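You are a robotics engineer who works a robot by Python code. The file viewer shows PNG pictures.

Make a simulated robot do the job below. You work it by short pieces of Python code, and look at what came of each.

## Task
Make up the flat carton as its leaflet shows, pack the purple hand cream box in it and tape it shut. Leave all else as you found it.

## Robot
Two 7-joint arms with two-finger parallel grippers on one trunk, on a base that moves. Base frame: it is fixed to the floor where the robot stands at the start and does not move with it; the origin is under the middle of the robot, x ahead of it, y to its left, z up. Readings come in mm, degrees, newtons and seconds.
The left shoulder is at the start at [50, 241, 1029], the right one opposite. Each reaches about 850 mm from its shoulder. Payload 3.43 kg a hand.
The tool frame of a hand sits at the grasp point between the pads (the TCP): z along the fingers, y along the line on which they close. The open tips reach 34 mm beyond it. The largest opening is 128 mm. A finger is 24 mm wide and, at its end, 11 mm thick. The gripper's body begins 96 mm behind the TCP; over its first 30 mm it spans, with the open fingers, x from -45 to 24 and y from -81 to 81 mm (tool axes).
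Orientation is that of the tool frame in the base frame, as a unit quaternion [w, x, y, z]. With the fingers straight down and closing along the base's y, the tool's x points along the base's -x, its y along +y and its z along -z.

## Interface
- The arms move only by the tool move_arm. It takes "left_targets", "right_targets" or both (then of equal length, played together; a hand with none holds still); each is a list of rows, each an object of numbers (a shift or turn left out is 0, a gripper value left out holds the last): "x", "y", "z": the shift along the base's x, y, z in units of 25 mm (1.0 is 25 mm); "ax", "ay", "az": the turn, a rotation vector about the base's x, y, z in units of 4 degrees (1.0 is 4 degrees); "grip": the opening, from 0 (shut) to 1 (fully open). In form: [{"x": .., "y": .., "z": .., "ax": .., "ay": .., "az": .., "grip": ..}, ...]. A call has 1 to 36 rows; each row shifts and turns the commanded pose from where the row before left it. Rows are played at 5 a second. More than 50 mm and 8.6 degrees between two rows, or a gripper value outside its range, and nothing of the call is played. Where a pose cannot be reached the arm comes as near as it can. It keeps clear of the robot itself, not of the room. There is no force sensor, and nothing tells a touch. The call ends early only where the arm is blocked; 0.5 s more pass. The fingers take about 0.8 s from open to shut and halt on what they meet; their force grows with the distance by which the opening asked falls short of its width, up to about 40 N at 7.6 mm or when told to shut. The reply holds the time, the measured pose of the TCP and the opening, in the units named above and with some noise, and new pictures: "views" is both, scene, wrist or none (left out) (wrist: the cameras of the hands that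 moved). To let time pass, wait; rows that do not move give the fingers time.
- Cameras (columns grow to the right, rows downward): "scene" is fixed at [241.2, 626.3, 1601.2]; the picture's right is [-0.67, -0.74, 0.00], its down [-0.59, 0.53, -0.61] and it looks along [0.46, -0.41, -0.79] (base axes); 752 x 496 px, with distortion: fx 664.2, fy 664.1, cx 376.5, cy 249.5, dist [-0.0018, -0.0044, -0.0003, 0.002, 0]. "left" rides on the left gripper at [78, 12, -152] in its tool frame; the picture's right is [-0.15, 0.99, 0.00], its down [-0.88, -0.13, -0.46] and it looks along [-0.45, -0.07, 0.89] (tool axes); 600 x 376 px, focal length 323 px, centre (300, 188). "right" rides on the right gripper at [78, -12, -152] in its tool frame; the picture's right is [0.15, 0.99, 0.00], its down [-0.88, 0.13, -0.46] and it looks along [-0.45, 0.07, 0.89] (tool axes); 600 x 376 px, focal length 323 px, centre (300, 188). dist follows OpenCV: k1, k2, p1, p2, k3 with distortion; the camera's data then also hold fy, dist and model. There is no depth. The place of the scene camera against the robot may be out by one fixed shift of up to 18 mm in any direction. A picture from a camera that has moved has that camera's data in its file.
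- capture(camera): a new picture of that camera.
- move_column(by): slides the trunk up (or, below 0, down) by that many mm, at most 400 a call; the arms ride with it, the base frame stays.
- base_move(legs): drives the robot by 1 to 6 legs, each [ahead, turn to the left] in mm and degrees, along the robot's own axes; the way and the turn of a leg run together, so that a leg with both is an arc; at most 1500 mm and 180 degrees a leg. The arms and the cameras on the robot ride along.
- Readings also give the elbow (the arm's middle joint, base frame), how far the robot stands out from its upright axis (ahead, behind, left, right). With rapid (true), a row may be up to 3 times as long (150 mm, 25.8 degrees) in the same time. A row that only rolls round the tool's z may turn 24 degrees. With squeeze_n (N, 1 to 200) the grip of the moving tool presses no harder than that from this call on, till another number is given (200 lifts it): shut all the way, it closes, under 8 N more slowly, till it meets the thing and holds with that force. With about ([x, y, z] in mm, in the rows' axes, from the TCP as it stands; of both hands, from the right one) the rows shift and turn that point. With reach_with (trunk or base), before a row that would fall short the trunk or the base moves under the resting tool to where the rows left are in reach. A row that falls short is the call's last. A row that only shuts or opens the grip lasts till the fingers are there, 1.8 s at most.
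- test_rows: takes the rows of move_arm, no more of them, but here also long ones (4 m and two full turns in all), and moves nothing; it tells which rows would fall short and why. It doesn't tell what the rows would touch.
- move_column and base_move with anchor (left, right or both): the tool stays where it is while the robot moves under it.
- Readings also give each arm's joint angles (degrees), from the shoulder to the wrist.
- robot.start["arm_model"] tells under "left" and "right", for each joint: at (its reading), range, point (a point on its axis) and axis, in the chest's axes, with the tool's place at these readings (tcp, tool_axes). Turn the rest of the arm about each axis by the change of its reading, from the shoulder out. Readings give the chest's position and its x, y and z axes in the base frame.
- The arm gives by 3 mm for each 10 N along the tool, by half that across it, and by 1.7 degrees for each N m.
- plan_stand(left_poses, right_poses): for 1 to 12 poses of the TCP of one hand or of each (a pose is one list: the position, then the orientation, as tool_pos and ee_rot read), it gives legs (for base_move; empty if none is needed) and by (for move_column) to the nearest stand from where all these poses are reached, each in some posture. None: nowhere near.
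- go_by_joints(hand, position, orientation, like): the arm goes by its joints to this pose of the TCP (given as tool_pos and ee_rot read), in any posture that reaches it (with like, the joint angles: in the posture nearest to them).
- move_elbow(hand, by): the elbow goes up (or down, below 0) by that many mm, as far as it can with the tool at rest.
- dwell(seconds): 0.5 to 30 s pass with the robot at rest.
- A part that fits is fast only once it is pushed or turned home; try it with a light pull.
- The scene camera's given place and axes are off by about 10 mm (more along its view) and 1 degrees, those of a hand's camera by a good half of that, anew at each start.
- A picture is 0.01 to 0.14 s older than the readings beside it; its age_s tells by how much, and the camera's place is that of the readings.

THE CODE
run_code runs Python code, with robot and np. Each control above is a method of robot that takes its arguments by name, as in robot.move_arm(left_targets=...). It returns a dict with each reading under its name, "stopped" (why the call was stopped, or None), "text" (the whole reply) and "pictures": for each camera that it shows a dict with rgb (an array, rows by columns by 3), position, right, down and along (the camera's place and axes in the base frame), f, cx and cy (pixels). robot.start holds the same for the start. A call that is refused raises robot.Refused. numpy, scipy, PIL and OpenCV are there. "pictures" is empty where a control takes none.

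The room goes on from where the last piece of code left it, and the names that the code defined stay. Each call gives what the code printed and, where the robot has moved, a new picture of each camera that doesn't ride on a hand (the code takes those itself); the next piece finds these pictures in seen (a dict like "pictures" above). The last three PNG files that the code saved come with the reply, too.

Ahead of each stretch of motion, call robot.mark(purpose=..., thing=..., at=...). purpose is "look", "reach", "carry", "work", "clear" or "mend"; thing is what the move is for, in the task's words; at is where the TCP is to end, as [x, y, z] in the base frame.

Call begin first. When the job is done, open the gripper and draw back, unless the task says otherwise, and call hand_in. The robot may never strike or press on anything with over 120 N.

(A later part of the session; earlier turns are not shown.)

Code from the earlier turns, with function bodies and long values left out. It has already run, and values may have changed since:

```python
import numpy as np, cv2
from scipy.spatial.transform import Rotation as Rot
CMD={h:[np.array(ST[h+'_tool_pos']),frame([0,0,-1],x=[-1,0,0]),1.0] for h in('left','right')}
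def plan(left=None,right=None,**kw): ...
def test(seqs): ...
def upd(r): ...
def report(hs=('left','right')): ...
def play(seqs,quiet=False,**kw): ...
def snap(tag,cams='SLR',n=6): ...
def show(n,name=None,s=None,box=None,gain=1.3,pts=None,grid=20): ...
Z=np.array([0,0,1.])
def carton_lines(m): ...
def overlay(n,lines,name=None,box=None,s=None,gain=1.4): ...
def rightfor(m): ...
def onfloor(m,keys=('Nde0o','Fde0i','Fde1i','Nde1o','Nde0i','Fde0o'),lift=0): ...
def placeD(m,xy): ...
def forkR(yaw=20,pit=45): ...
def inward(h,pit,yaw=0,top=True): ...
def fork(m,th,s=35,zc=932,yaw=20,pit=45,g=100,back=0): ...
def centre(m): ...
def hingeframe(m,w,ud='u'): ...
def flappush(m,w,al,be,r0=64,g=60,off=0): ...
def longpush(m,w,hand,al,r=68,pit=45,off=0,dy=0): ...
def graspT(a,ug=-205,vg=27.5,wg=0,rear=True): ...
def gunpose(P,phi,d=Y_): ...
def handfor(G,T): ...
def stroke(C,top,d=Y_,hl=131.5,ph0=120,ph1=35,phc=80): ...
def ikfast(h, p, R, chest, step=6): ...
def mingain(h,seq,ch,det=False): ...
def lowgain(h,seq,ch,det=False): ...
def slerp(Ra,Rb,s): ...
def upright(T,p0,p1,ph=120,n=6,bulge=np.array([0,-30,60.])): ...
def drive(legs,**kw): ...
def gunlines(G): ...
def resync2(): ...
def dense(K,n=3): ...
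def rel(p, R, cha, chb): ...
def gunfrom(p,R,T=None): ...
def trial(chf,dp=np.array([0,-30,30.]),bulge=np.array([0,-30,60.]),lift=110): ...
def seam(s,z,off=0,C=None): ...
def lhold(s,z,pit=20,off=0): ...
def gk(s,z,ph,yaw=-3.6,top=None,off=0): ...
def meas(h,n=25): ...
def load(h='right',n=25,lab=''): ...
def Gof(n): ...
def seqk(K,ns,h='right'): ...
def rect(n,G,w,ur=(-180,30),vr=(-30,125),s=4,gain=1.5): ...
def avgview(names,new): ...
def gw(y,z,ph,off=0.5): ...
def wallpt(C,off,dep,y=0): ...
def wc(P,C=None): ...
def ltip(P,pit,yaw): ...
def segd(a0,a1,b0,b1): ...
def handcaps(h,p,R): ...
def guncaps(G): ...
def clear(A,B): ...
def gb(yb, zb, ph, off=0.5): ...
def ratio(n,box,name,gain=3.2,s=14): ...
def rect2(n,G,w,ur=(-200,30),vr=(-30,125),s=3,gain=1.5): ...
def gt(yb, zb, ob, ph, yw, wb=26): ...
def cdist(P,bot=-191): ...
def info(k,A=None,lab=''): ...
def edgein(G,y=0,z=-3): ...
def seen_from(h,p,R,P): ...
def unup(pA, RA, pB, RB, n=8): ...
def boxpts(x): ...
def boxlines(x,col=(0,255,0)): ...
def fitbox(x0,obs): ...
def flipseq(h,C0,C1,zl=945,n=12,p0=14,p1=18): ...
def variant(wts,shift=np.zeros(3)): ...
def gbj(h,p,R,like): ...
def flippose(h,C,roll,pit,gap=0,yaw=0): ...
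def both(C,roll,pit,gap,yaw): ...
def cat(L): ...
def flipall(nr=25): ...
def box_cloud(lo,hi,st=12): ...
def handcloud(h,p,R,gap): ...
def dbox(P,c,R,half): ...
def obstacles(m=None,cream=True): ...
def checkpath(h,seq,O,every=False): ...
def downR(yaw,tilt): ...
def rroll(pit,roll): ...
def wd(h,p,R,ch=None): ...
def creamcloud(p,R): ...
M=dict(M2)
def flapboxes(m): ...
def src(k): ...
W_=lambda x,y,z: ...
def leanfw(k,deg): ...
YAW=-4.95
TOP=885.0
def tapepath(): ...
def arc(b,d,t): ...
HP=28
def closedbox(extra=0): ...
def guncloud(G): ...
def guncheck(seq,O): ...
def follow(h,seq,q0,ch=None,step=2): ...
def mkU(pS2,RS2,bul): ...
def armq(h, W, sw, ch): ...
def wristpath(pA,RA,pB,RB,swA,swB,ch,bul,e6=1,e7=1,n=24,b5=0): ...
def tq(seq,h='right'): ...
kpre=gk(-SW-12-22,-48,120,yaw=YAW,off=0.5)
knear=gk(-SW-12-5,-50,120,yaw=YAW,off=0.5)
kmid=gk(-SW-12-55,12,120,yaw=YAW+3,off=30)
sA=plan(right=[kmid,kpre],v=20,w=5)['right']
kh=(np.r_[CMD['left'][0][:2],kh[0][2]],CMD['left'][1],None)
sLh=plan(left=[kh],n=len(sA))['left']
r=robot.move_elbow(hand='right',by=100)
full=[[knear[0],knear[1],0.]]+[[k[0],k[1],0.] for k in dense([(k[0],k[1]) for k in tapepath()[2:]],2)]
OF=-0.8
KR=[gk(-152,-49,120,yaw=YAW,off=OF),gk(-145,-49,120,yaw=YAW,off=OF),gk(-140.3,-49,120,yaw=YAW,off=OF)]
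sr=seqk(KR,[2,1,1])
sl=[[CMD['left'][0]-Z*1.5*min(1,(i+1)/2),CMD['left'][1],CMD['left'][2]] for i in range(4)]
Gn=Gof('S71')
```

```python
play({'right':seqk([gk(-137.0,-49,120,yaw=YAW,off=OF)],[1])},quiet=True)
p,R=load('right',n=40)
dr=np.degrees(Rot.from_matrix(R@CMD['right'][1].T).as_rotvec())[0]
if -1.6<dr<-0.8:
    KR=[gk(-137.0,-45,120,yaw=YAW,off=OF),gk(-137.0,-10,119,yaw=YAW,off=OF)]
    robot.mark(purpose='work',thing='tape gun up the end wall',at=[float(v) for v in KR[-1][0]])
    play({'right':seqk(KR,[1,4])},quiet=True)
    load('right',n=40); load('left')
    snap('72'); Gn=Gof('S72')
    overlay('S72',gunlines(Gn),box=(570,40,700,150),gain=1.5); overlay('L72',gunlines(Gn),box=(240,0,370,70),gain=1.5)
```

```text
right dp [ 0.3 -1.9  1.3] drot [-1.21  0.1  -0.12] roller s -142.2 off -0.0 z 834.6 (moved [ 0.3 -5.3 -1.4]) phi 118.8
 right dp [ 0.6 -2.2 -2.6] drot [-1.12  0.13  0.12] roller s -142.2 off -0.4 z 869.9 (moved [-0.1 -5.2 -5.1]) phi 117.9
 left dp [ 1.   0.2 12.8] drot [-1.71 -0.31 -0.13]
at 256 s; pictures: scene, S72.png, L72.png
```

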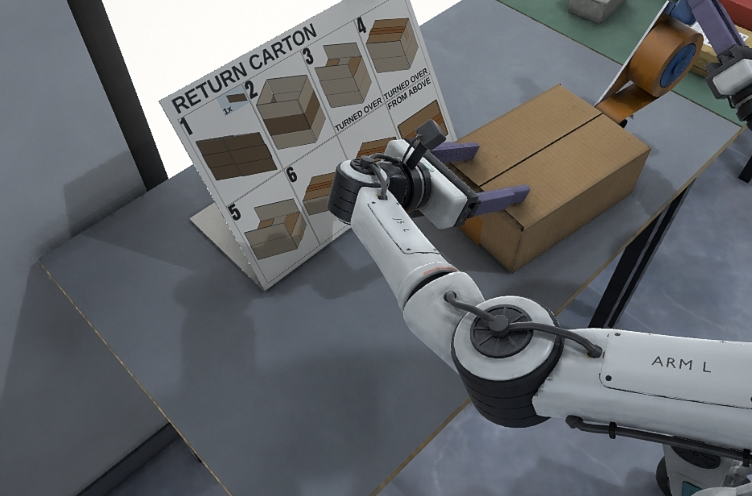

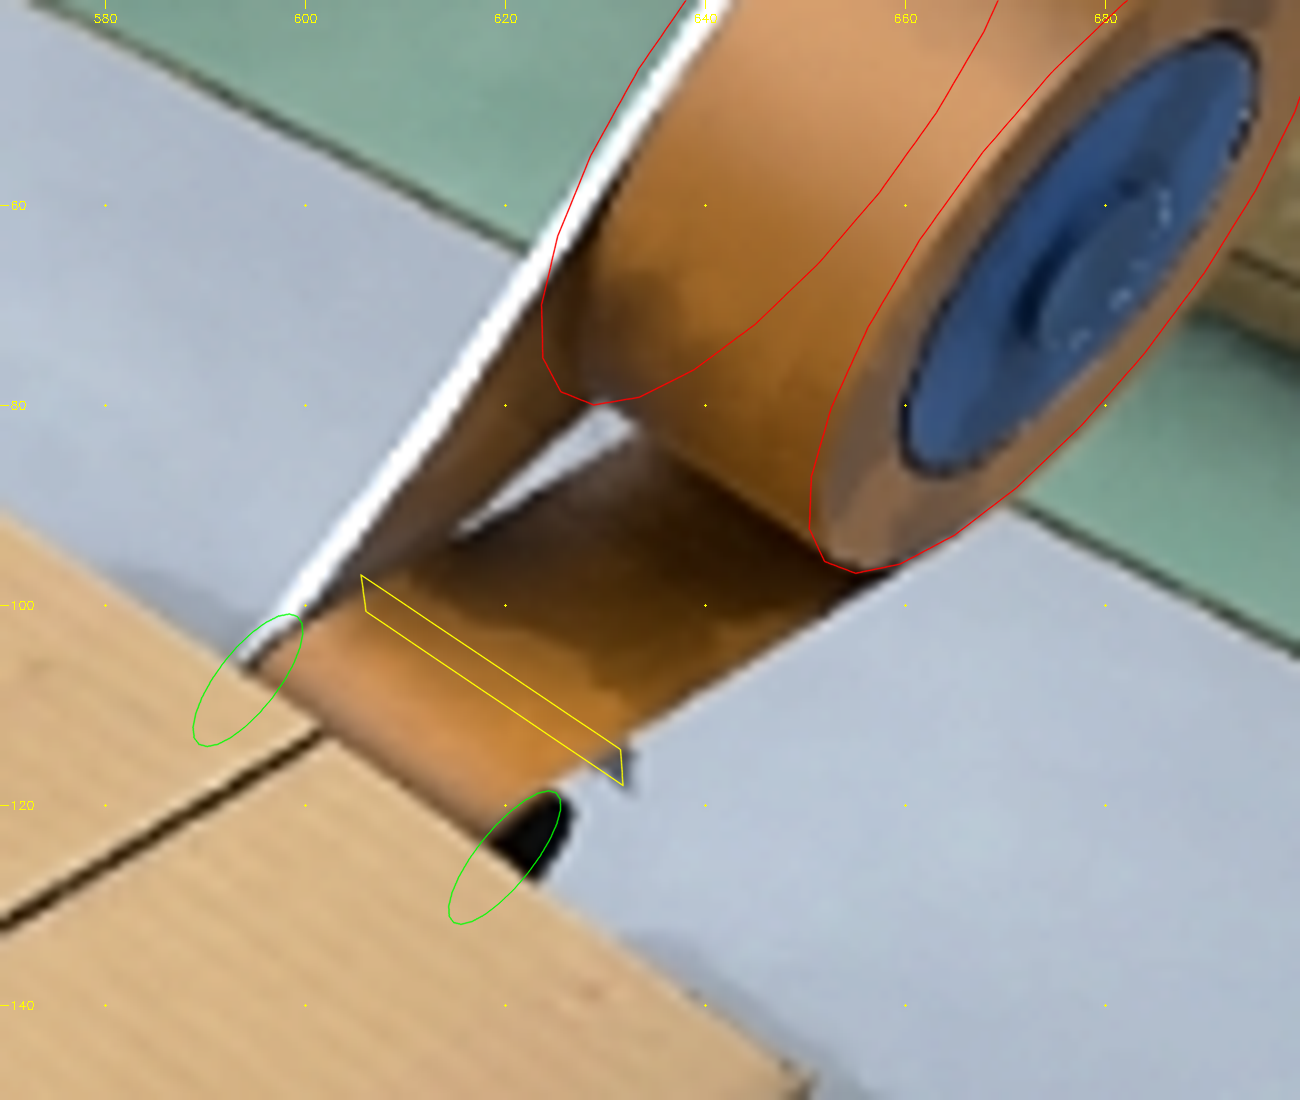

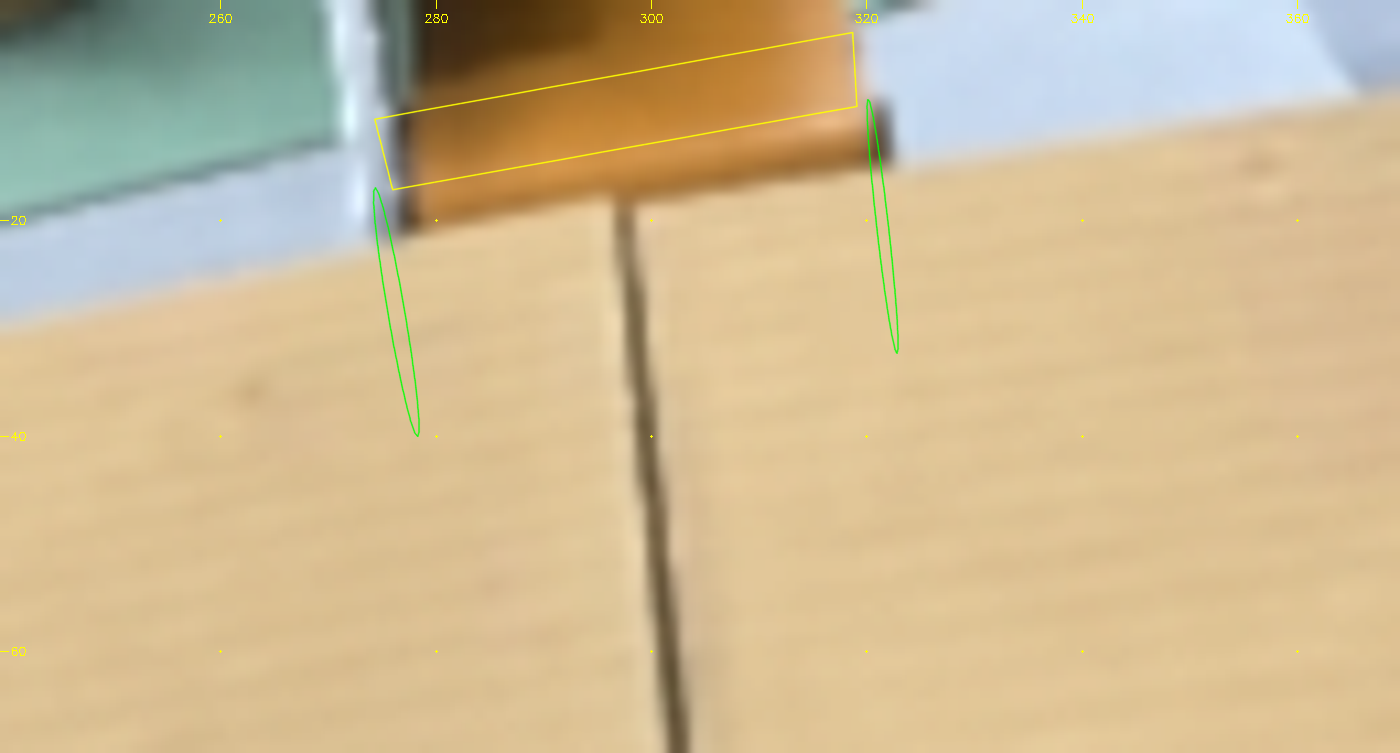

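```python
OF=0.3
KR=[gk(-137,-2,118,yaw=YAW,off=-0.4),gk(-134,6,116,yaw=YAW,off=0),gk(-127,10.6,113,yaw=YAW,off=OF),gk(-113,10.6,108,yaw=YAW,off=OF),gk(-55,10.4,97,yaw=YAW,off=OF),gk(35,10.4,93,yaw=YAW,off=OF),gk(45,10.4,92.6,yaw=YAW,off=OF)]
sr=seqk(KR,[1,1,1,2,5,6,1]); print(tq(sr))
robot.mark(purpose='work',thing='tape gun along the seam',at=[float(v) for v in KR[-1][0]])
play({'right':sr})
load('right',n=40); load('left')
snap('73'); Gn=Gof('S73')
overlay('S73',gunlines(Gn),box=(440,20,700,260),gain=1.4); overlay('L73',gunlines(Gn),box=(170,0,470,270),gain=1.4)
```

```text
every row is in reach
right pos [ 608.9  -38.8 1094.7] err [ 0.99 -0.1   0.55] rot err [ 0.39 -0.19 -0.02] gap 21.8 q [13.9, 14.2, -54.7, 113.6, -91.0, -70.9, -99.6] elb [300.9, -291.3, 911.3]
t 260.0 chest [110.0, -17.5, 1204.0] base [106.9, -18.7, 11.0]
 right dp [-0.4 -1.   0.4] drot [ 0.56 -0.09  0.03] roller s 46.0 off 0.2 z 896.2 (moved [-0.   1.   0.8]) phi 93.2
 left dp [-0.1 -0.2 11.4] drot [-1.5   0.09 -0.12]
at 260 s; pictures: scene, S73.png, L73.png
```

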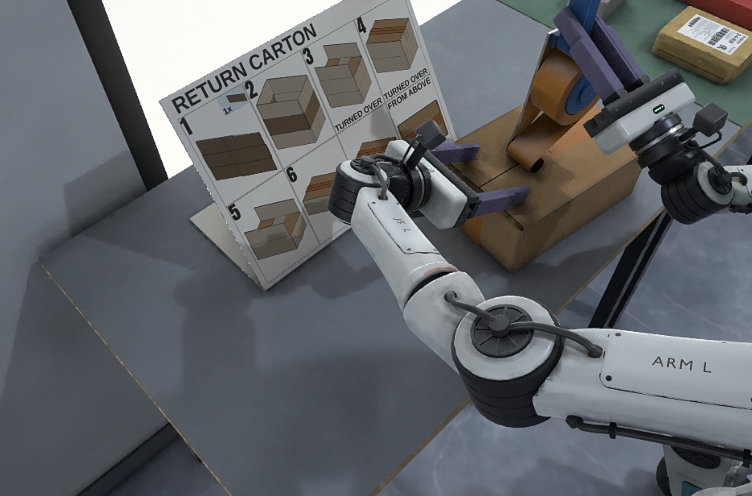

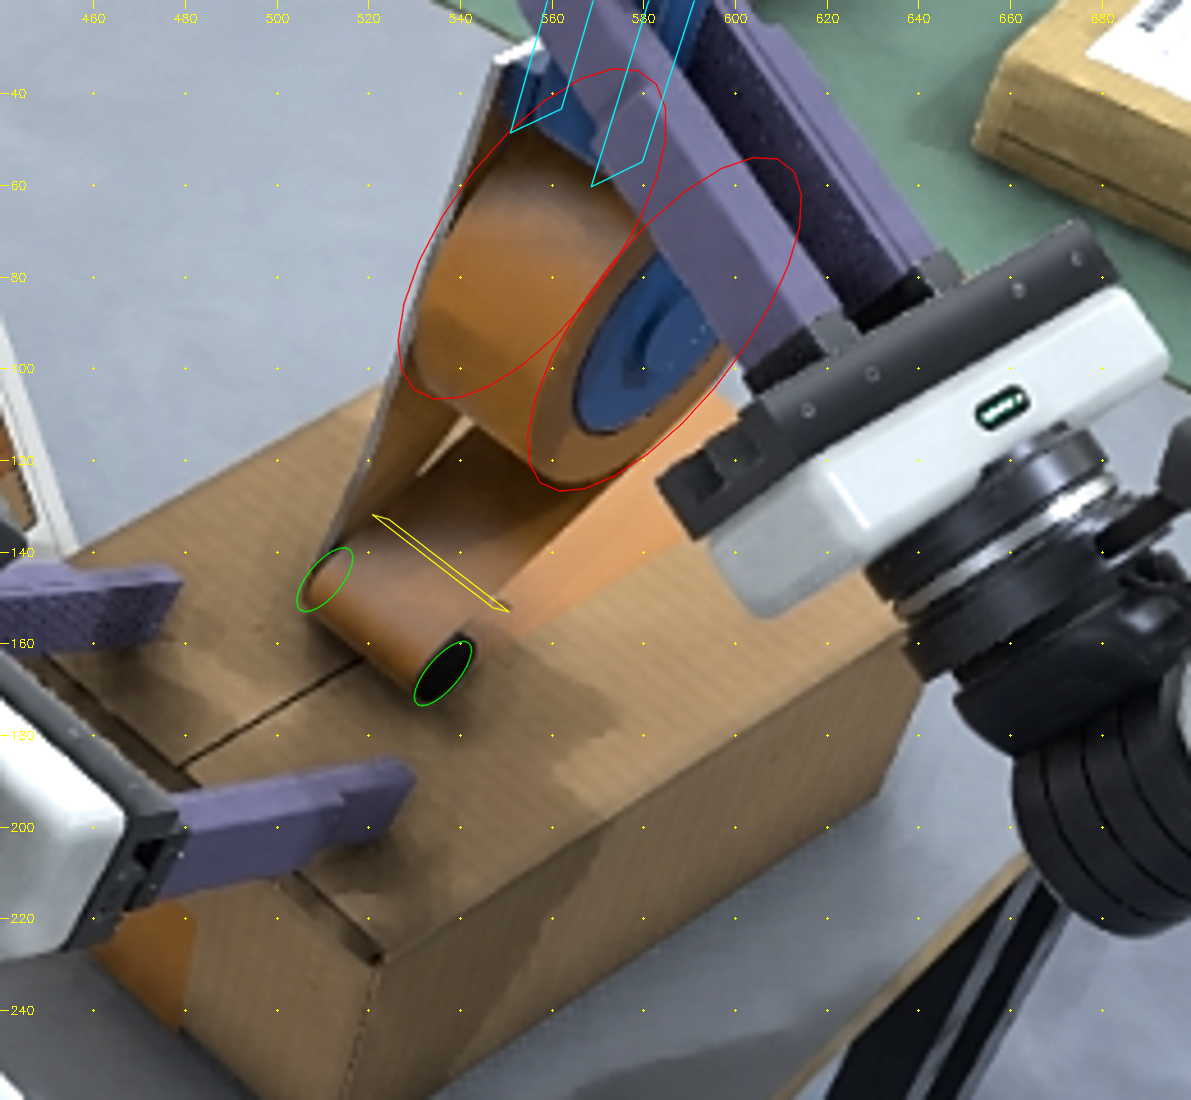

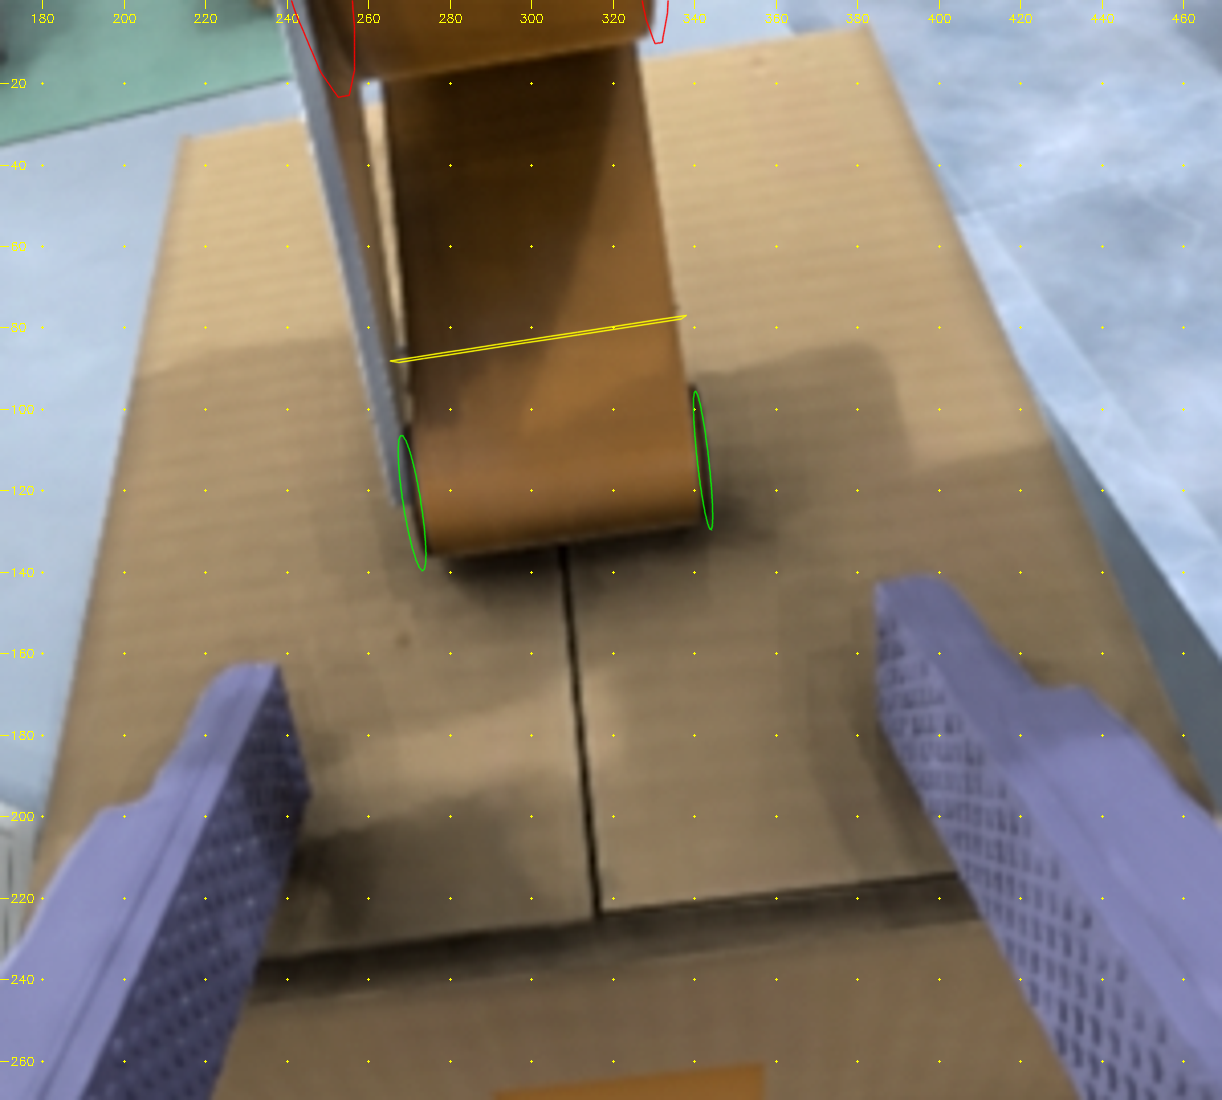

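```python
SW=131.5
SE=118.
KA=[gk(55,10.0,92.2,yaw=YAW,off=OF),gk(108,10.0,89,yaw=YAW,off=OF),gk(SE,10.0,88,yaw=YAW,off=OF)]
sAr=seqk(KA,[1,4,1])
def tipk(P,pit,yaw,g=0.): k=ltip(P,pit,yaw); return (k[0],k[1],g)
pL,RL,gL=CMD['left']; pLm,_=meas('left',10); tipL=pLm+34*RL[:,2]-12*RL[:,0]
Ptip=seam(-48,TOP,-4)
KL=[(pL+np.array([1,6,26.]),RL,gL),tipk((645,130,930),28,-2,0.68),tipk((628,215,1010),31,10,0.4),tipk((585,232,1105),38,25,0.1),tipk((552,165,1155),48,40),tipk((555,50,1135),58,52),tipk((590,-50,1035),66,58),tipk(Ptip+[-4,6,60],68,58),tipk(Ptip+Z*14,68,58)]
sl=plan(left=KL,v=40,w=7)['left']; N=len(sl); print(N)
def leanrows(N,n0,n1,ph0=88,ph1=46):
    out=[]
    for i in range(N):
        u=np.clip((i+1-n0)/(n1-n0),0,1); u=u*u*(3-2*u); k=gk(SE,10.0,ph0+(ph1-ph0)*u,yaw=YAW,off=OF); out.append([k[0],k[1],0.])
    return out
def cloudd(A,B):
    from scipy.spatial import cKDTree
    return min((cKDTree(b).query(a)[0].min(),ka,kb) for ka,a in A.items() for kb,b in B.items())
sr=leanrows(N,9,19)
for i in range(N):
    A=handcloud('left',sl[i][0],sl[i][1],sl[i][2]*128); B={**handcloud('right',sr[i][0],sr[i][1],22),**guncloud(gunfrom(sr[i][0],sr[i][1]))}
    d=cloudd(A,B); print(i,(sl[i][0]+34*sl[i][1][:,2]).round(),round(d[0]),d[1:],round(wd('left',*sl[i][:2])),'leaf',round(min(dbox(P,*obstacles()['leaf']).min() for P in A.values())))
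KD=[gw(0,10,45),gw(6,-2,45),gw(5,-12,45),gw(5,-49,45),gw(9.5,-49.5,51),gb(-4.5,-23.5,58.5),gb(34,-5,60)]
hold=[CMD['left']]*2
test({'left':hold+sl[::2]+[sl[-1]]*8,'right':[sAr[2],sAr[-1]]+sr[::2]+[sr[-1]]+[[k[0],k[1],0.] for k in KD]})
```

```text
24
0 [630.  54. 898.] 16 ('fing', 'roller') 570 leaf 107
1 [633.  65. 917.] 17 ('fing', 'roller') 566 leaf 115
2 [642. 103. 931.] 31 ('fing', 'roller') 571 leaf 116
3 [645. 138. 949.] 58 ('fing', 'body') 568 leaf 127
4 [642. 171. 973.] 57 ('fing', 'body') 553 leaf 150
5 [ 635.  199. 1001.] 68 ('fing', 'body') 535 leaf 178
6 [ 626.  212. 1030.] 80 ('fing', 'body') 512 leaf 211
7 [ 612.  219. 1065.] 89 ('fing', 'body') 480 leaf 248
8 [ 595.  224. 1100.] 96 ('fing', 'body') 450 leaf 287
9 [ 581.  222. 1126.] 100 ('fing', 'body') 424 leaf 317
10 [ 567.  198. 1150.] 90 ('fing', 'body') 395 leaf 346
11 [ 558.  165. 1163.] 67 ('fing', 'handle') 374 leaf 364
12 [ 558.  132. 1161.] 48 ('fing', 'handle') 369 leaf 363
13 [ 560.   93. 1154.] 53 ('fing', 'fing') 372 leaf 360
14 [ 562.   57. 1145.] 44 ('fing', 'body') 382 leaf 354
15 [ 566.   26. 1133.] 62 ('fing', 'body') 397 leaf 345
16 [ 575.   -3. 1110.] 76 ('fing', 'body') 415 leaf 327
17 [ 586.  -30. 1081.] 81 ('body', 'body') 435 leaf 303
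18 [ 597.  -51. 1049.] 77 ('body', 'body') 456 leaf 278
19 [ 606.  -68. 1017.] 67 ('body', 'body') 471 leaf 256
20 [614. -82. 981.] 53 ('body', 'roll') 486 leaf 233
21 [619. -91. 944.] 39 ('body', 'roll') 498 leaf 212
22 [622. -95. 917.] 35 ('body', 'roll') 503 leaf 198
23 [623. -96. 903.] 34 ('body', 'roll') 505 leaf 191
TEST 22 rows: every row is in reach
at 260 s; pictures: scene
```

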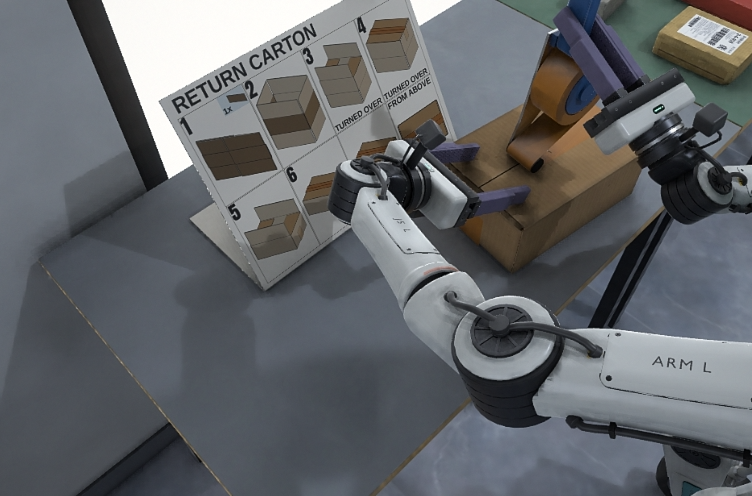

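```python
robot.mark(purpose='work',thing='tape gun along the seam',at=[float(v) for v in KA[-1][0]])
play({'right':sAr})
load('right',n=30)
snap('74'); Gn=Gof('S74')
overlay('S74',gunlines(Gn),box=(440,20,700,260),gain=1.4); overlay('L74',gunlines(Gn)+[([seam(SW,TOP-4,-90),seam(SW,TOP-4,90)],(0,255,255)),([seam(125,TOP,-90),seam(125,TOP,90)],(255,0,255))],box=(170,60,470,320),gain=1.6)
r=test({'left':sl,'right':sr})
```

```text
right pos [ 614.1   50.8 1097.5] err [-1.49  0.75  0.98] rot err [0.29 0.03 0.23] gap 21.8 q [19.9, 1.3, -58.7, 100.1, -93.0, -71.0, -104.7] elb [317.5, -213.0, 918.0]
t 261.5 chest [110.4, -17.5, 1204.4] base [106.9, -18.7, 11.0]
 right dp [-2.2 -0.5  1.1] drot [ 0.36 -0.06  0.23] roller s 118.6 off -1.8 z 896.3 (moved [-2.1  0.8  1.3]) phi 88.4
TEST 24 rows: every row is in reach
at 262 s; pictures: scene, S74.png, L74.png
```

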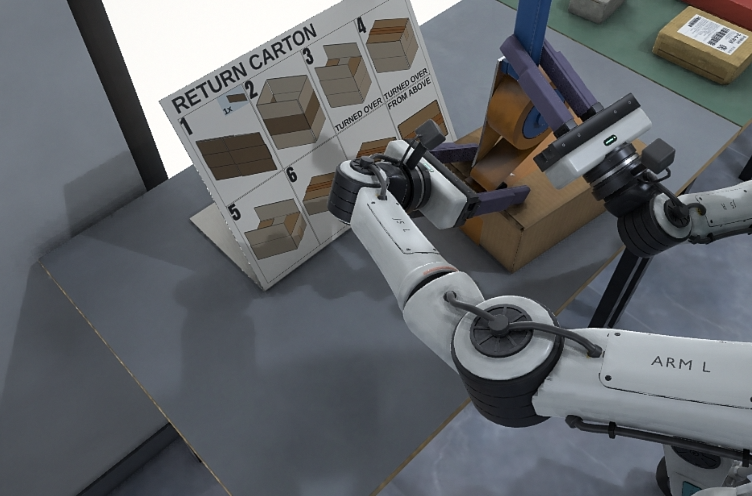

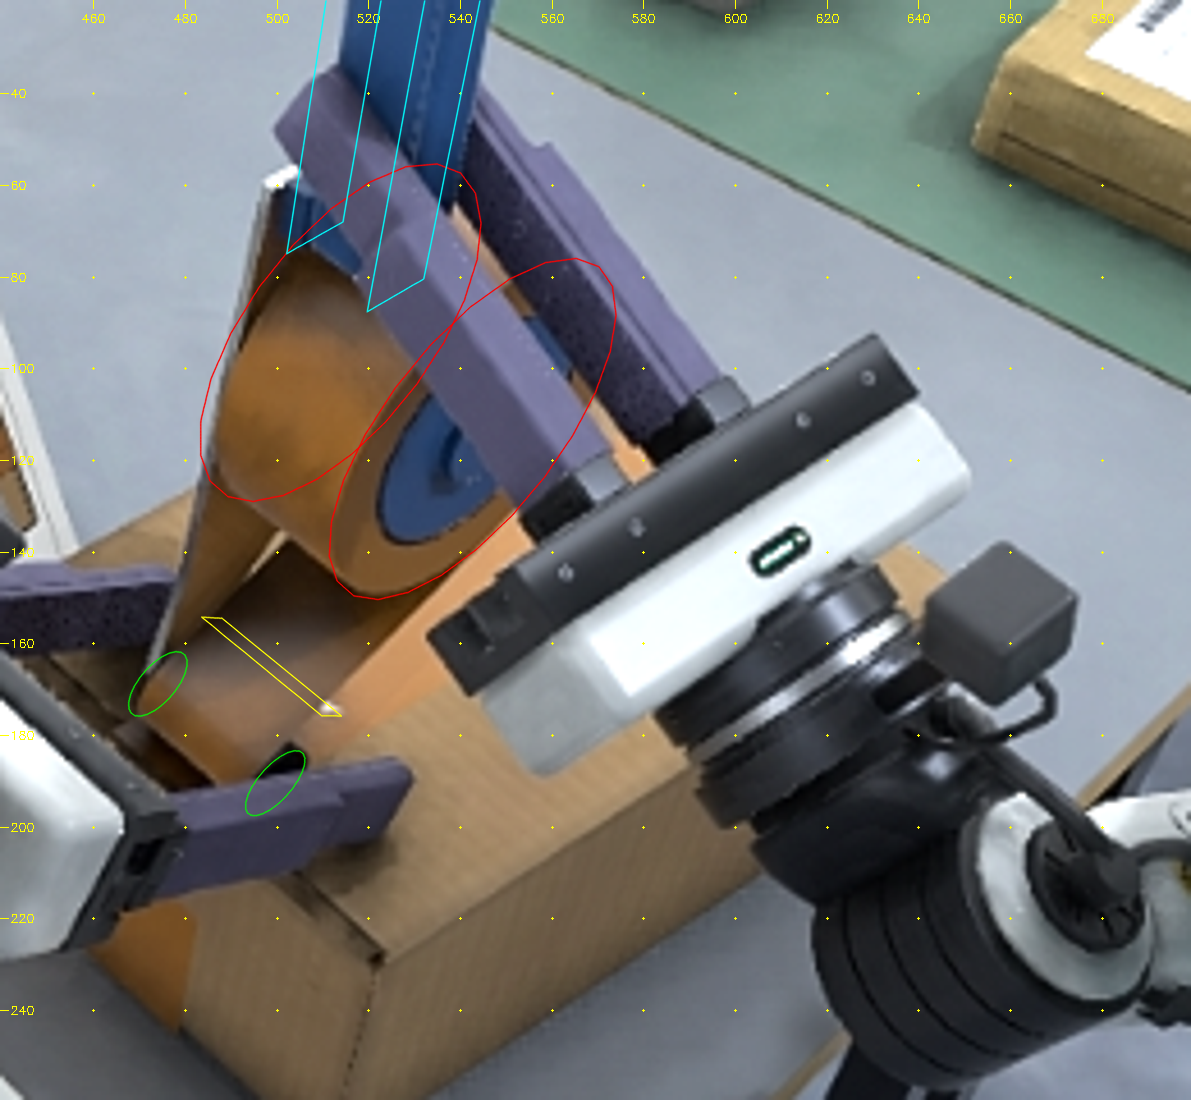

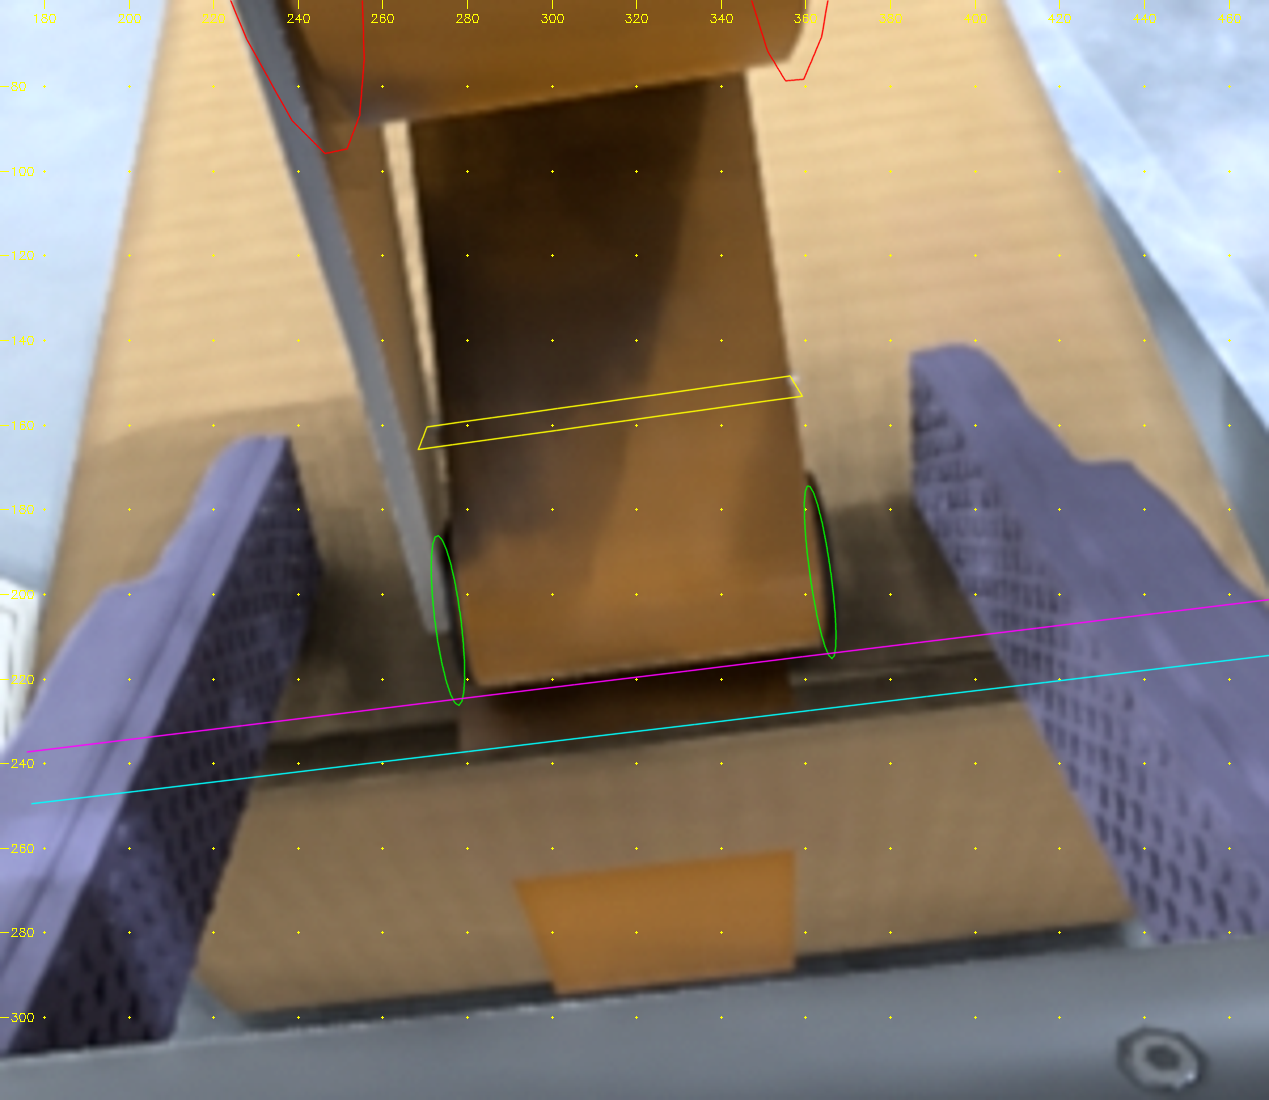

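```python
robot.mark(purpose='reach',thing='carton top',at=[float(v) for v in ltip(Ptip,68,58)[0]])
play({'left':sl,'right':sr})
load('right',n=30); load('left',n=30)
snap('75'); Gn=Gof('S75')
overlay('S75',gunlines(Gn)+carton_lines(M),box=(400,20,700,290),gain=1.4); overlay('L75',carton_lines(M),gain=1.3)
```

```text
left pos [611.6 -88.6 940.9] err [-0.31  0.32  5.88] rot err [-0.43 -0.71 -0.35] gap 0.0 q [101.7, -8.9, -112.6, 77.6, -89.9, 52.3, 46.5] elb [417.9, 218.0, 1260.6]
right pos [ 629.2  193.2 1062. ] err [ 1.39  2.03 -0.49] rot err [-0.16  0.21 -0.06] gap 21.8 q [27.2, -9.8, -62.2, 82.5, -83.0, -60.1, -143.1] elb [334.6, -149.3, 938.8]
t 266.8 chest [110.3, -18.3, 1204.7] base [106.9, -18.7, 11.0]
 right dp [ 1.2 -1.4  0.3] drot [-0.18  0.14 -0.06] roller s 116.2 off 1.1 z 895.6 (moved [ 0.6 -1.9  0.6]) phi 45.8
 left dp [-0.6  0.6  5.7] drot [-0.44 -0.73 -0.26]
at 267 s; pictures: scene, S75.png, L75.png
```

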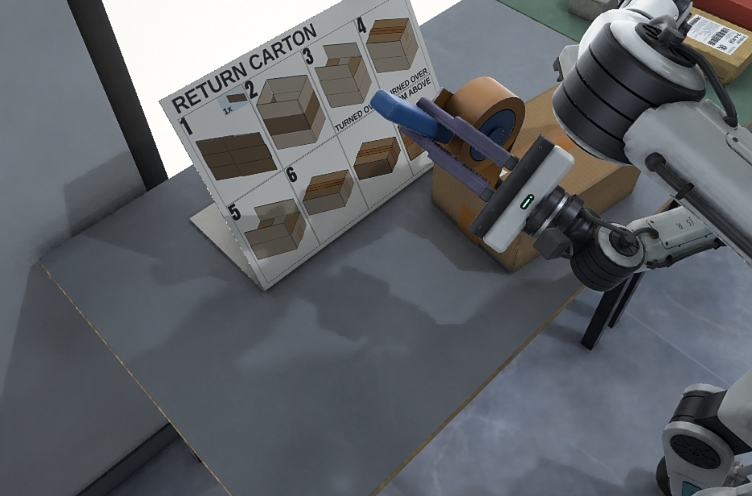

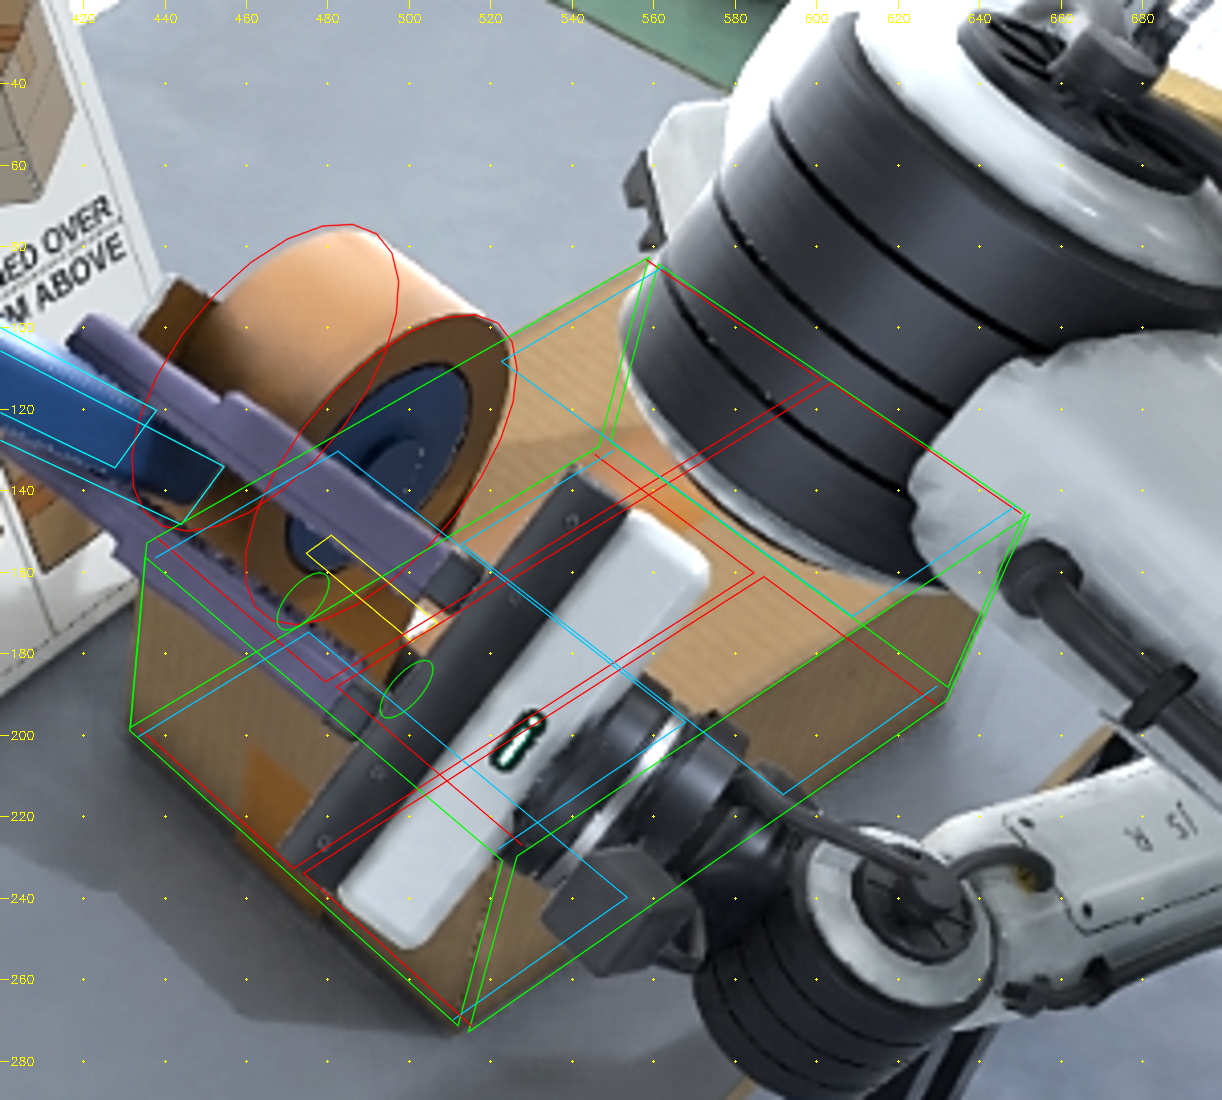

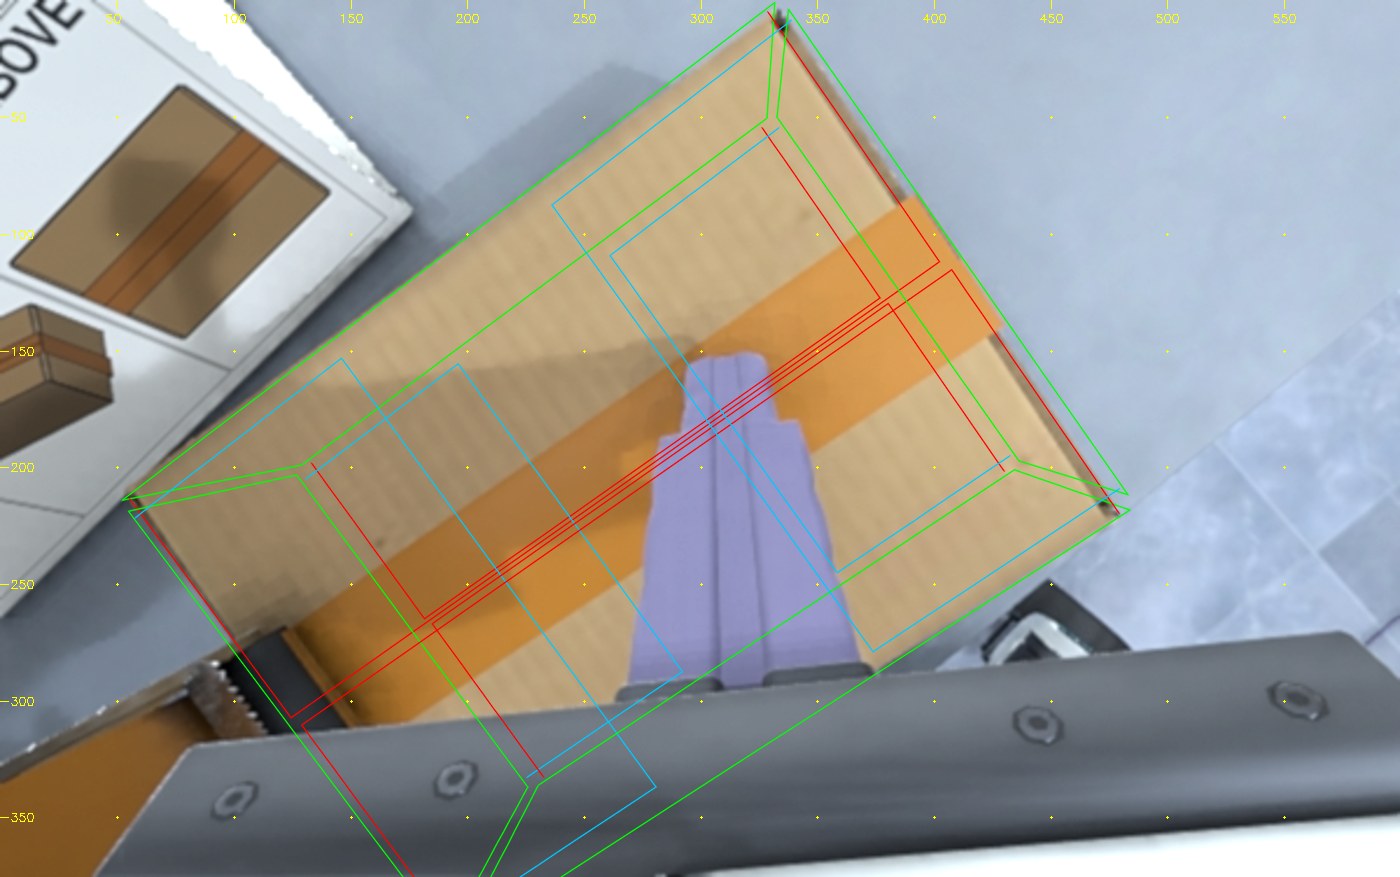

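```python
pl,Rl=meas('left',30); CMD['left'][0]=pl; CMD['left'][1]=Rl
tip=pl+34*Rl[:,2]-12*Rl[:,0]; print('tip above top',tip[2]-TOP)
dz=TOP-6-tip[2]
sL=[[pl+Z*dz*u,Rl,0.] for u in (0.4,0.72,0.9,1.0)]
KR=[gw(-8,7.8,45.5,off=0),gw(0,7.2,45,off=0),gw(5.5,3.6,45,off=0),gw(7,-1.5,45,off=0),gw(6,-10,45,off=0)]
sR=[list(CMD['right'])]*4+seqk(KR,[1,1,1,1,1]); sL=sL+[sL[-1]]*5
r=test({'left':sL,'right':sR})
if 'every row is in reach' in r['text']:
    robot.mark(purpose='work',thing='tape gun down the end wall',at=[float(v) for v in gw(5,-49,45)[0]])
    play({'left':sL,'right':sR},quiet=True)
    p,R=load('right',n=40); print(wc(gunfrom(p,R)[0])); load('left')
    snap('76'); Gn=Gof('S76')
    overlay('S76',gunlines(Gn)+carton_lines(M)[3:4],box=(410,130,540,270),gain=1.7); overlay('L76',carton_lines(M),gain=1.3)
```

```text
tip above top 19.7499490289498
TEST 9 rows: every row is in reach
 right dp [-2.5  5.1 10.1] drot [-0.65 -0.93  0.53] roller s 140.9 off 0.9 z 886.6 (moved [ 1.2  3.3 11.6]) phi 44.4
[9.4 0.9 1.6]
 left dp [0.5 0.3 6.6] drot [-0.09 -0.48  0.18]
at 269 s; pictures: scene, S76.png, L76.png
```

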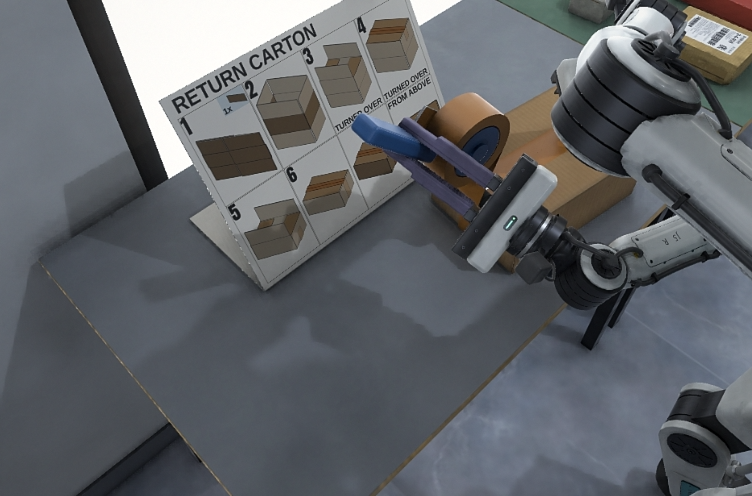

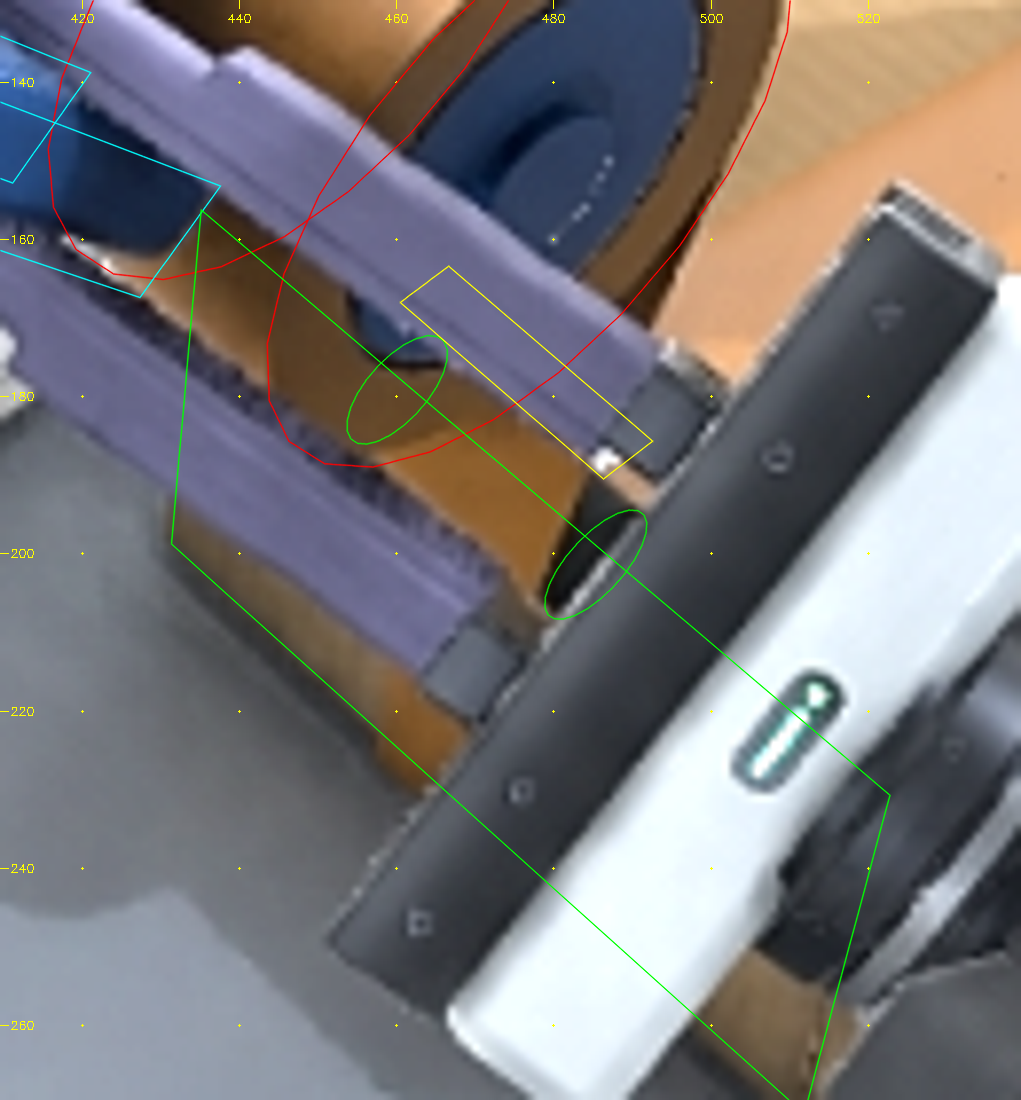

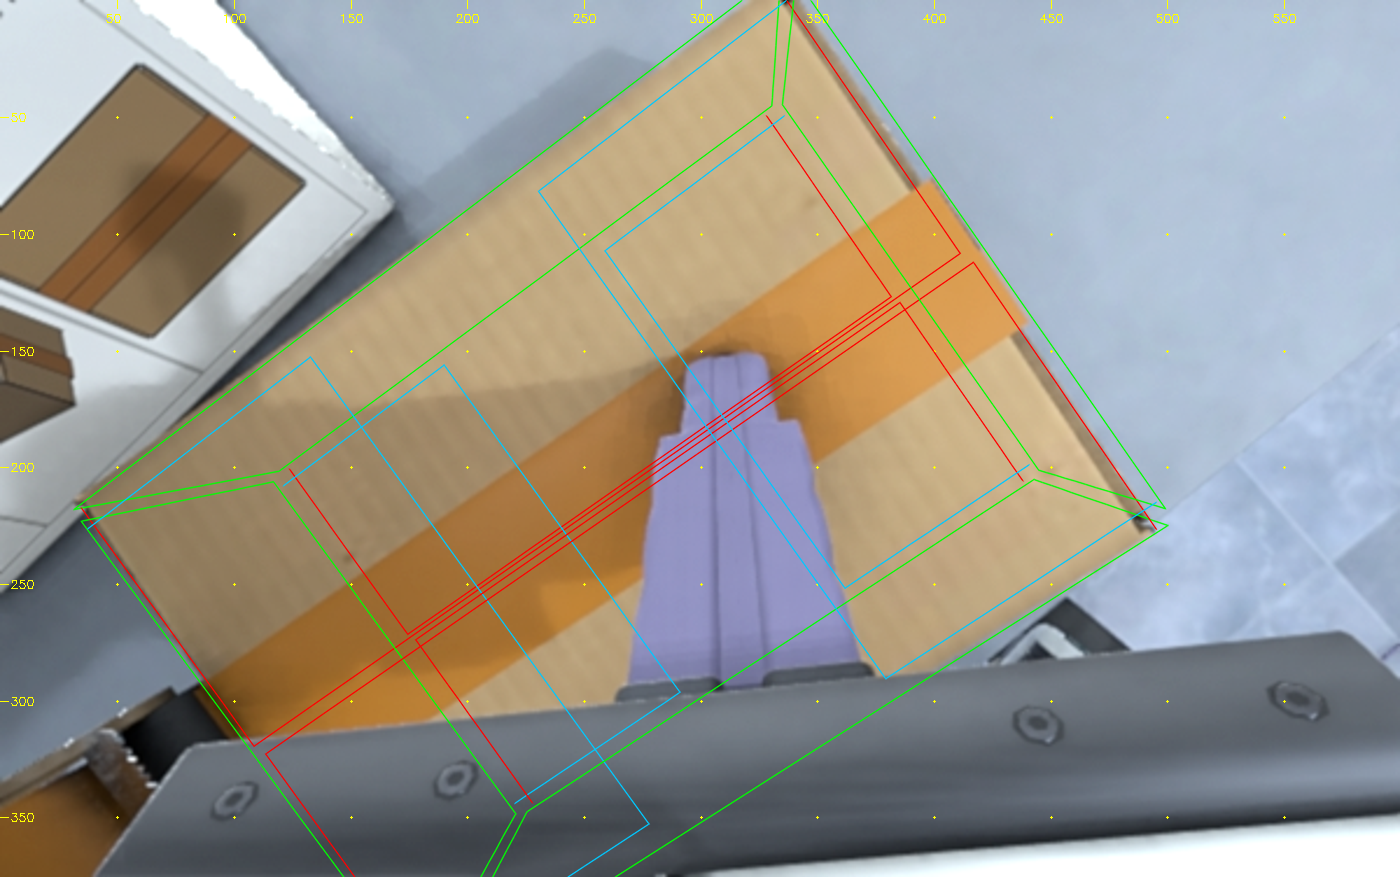

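```python
KR=[gw(12,-6,45,off=0),gw(14,-9,45,off=0),gw(10,-11,45,off=0),gw(6,-12,45,off=0)]
play({'right':seqk(KR,[1,1,1,1])},quiet=True)
p,R=load('right',n=40); print(wc(gunfrom(p,R)[0])); load('left')
snap('77'); Gn=Gof('S77')
overlay('S77',gunlines(Gn)+carton_lines(M)[3:4],box=(410,130,540,270),gain=1.7); overlay('L77',carton_lines(M),box=(0,190,220,376),gain=1.6)
```

```text
right dp [-1.9  1.   1.8] drot [ 2.14 -0.23  0.25] roller s 144.7 off -1.3 z 870.5 (moved [-0.7  7.3 -2.5]) phi 47.2
[ 13.2  -1.3 -14.5]
 left dp [ 1.2 -1.6  4.9] drot [-0.15 -0.3   0.05]
at 270 s; pictures: scene, S77.png, L77.png
```

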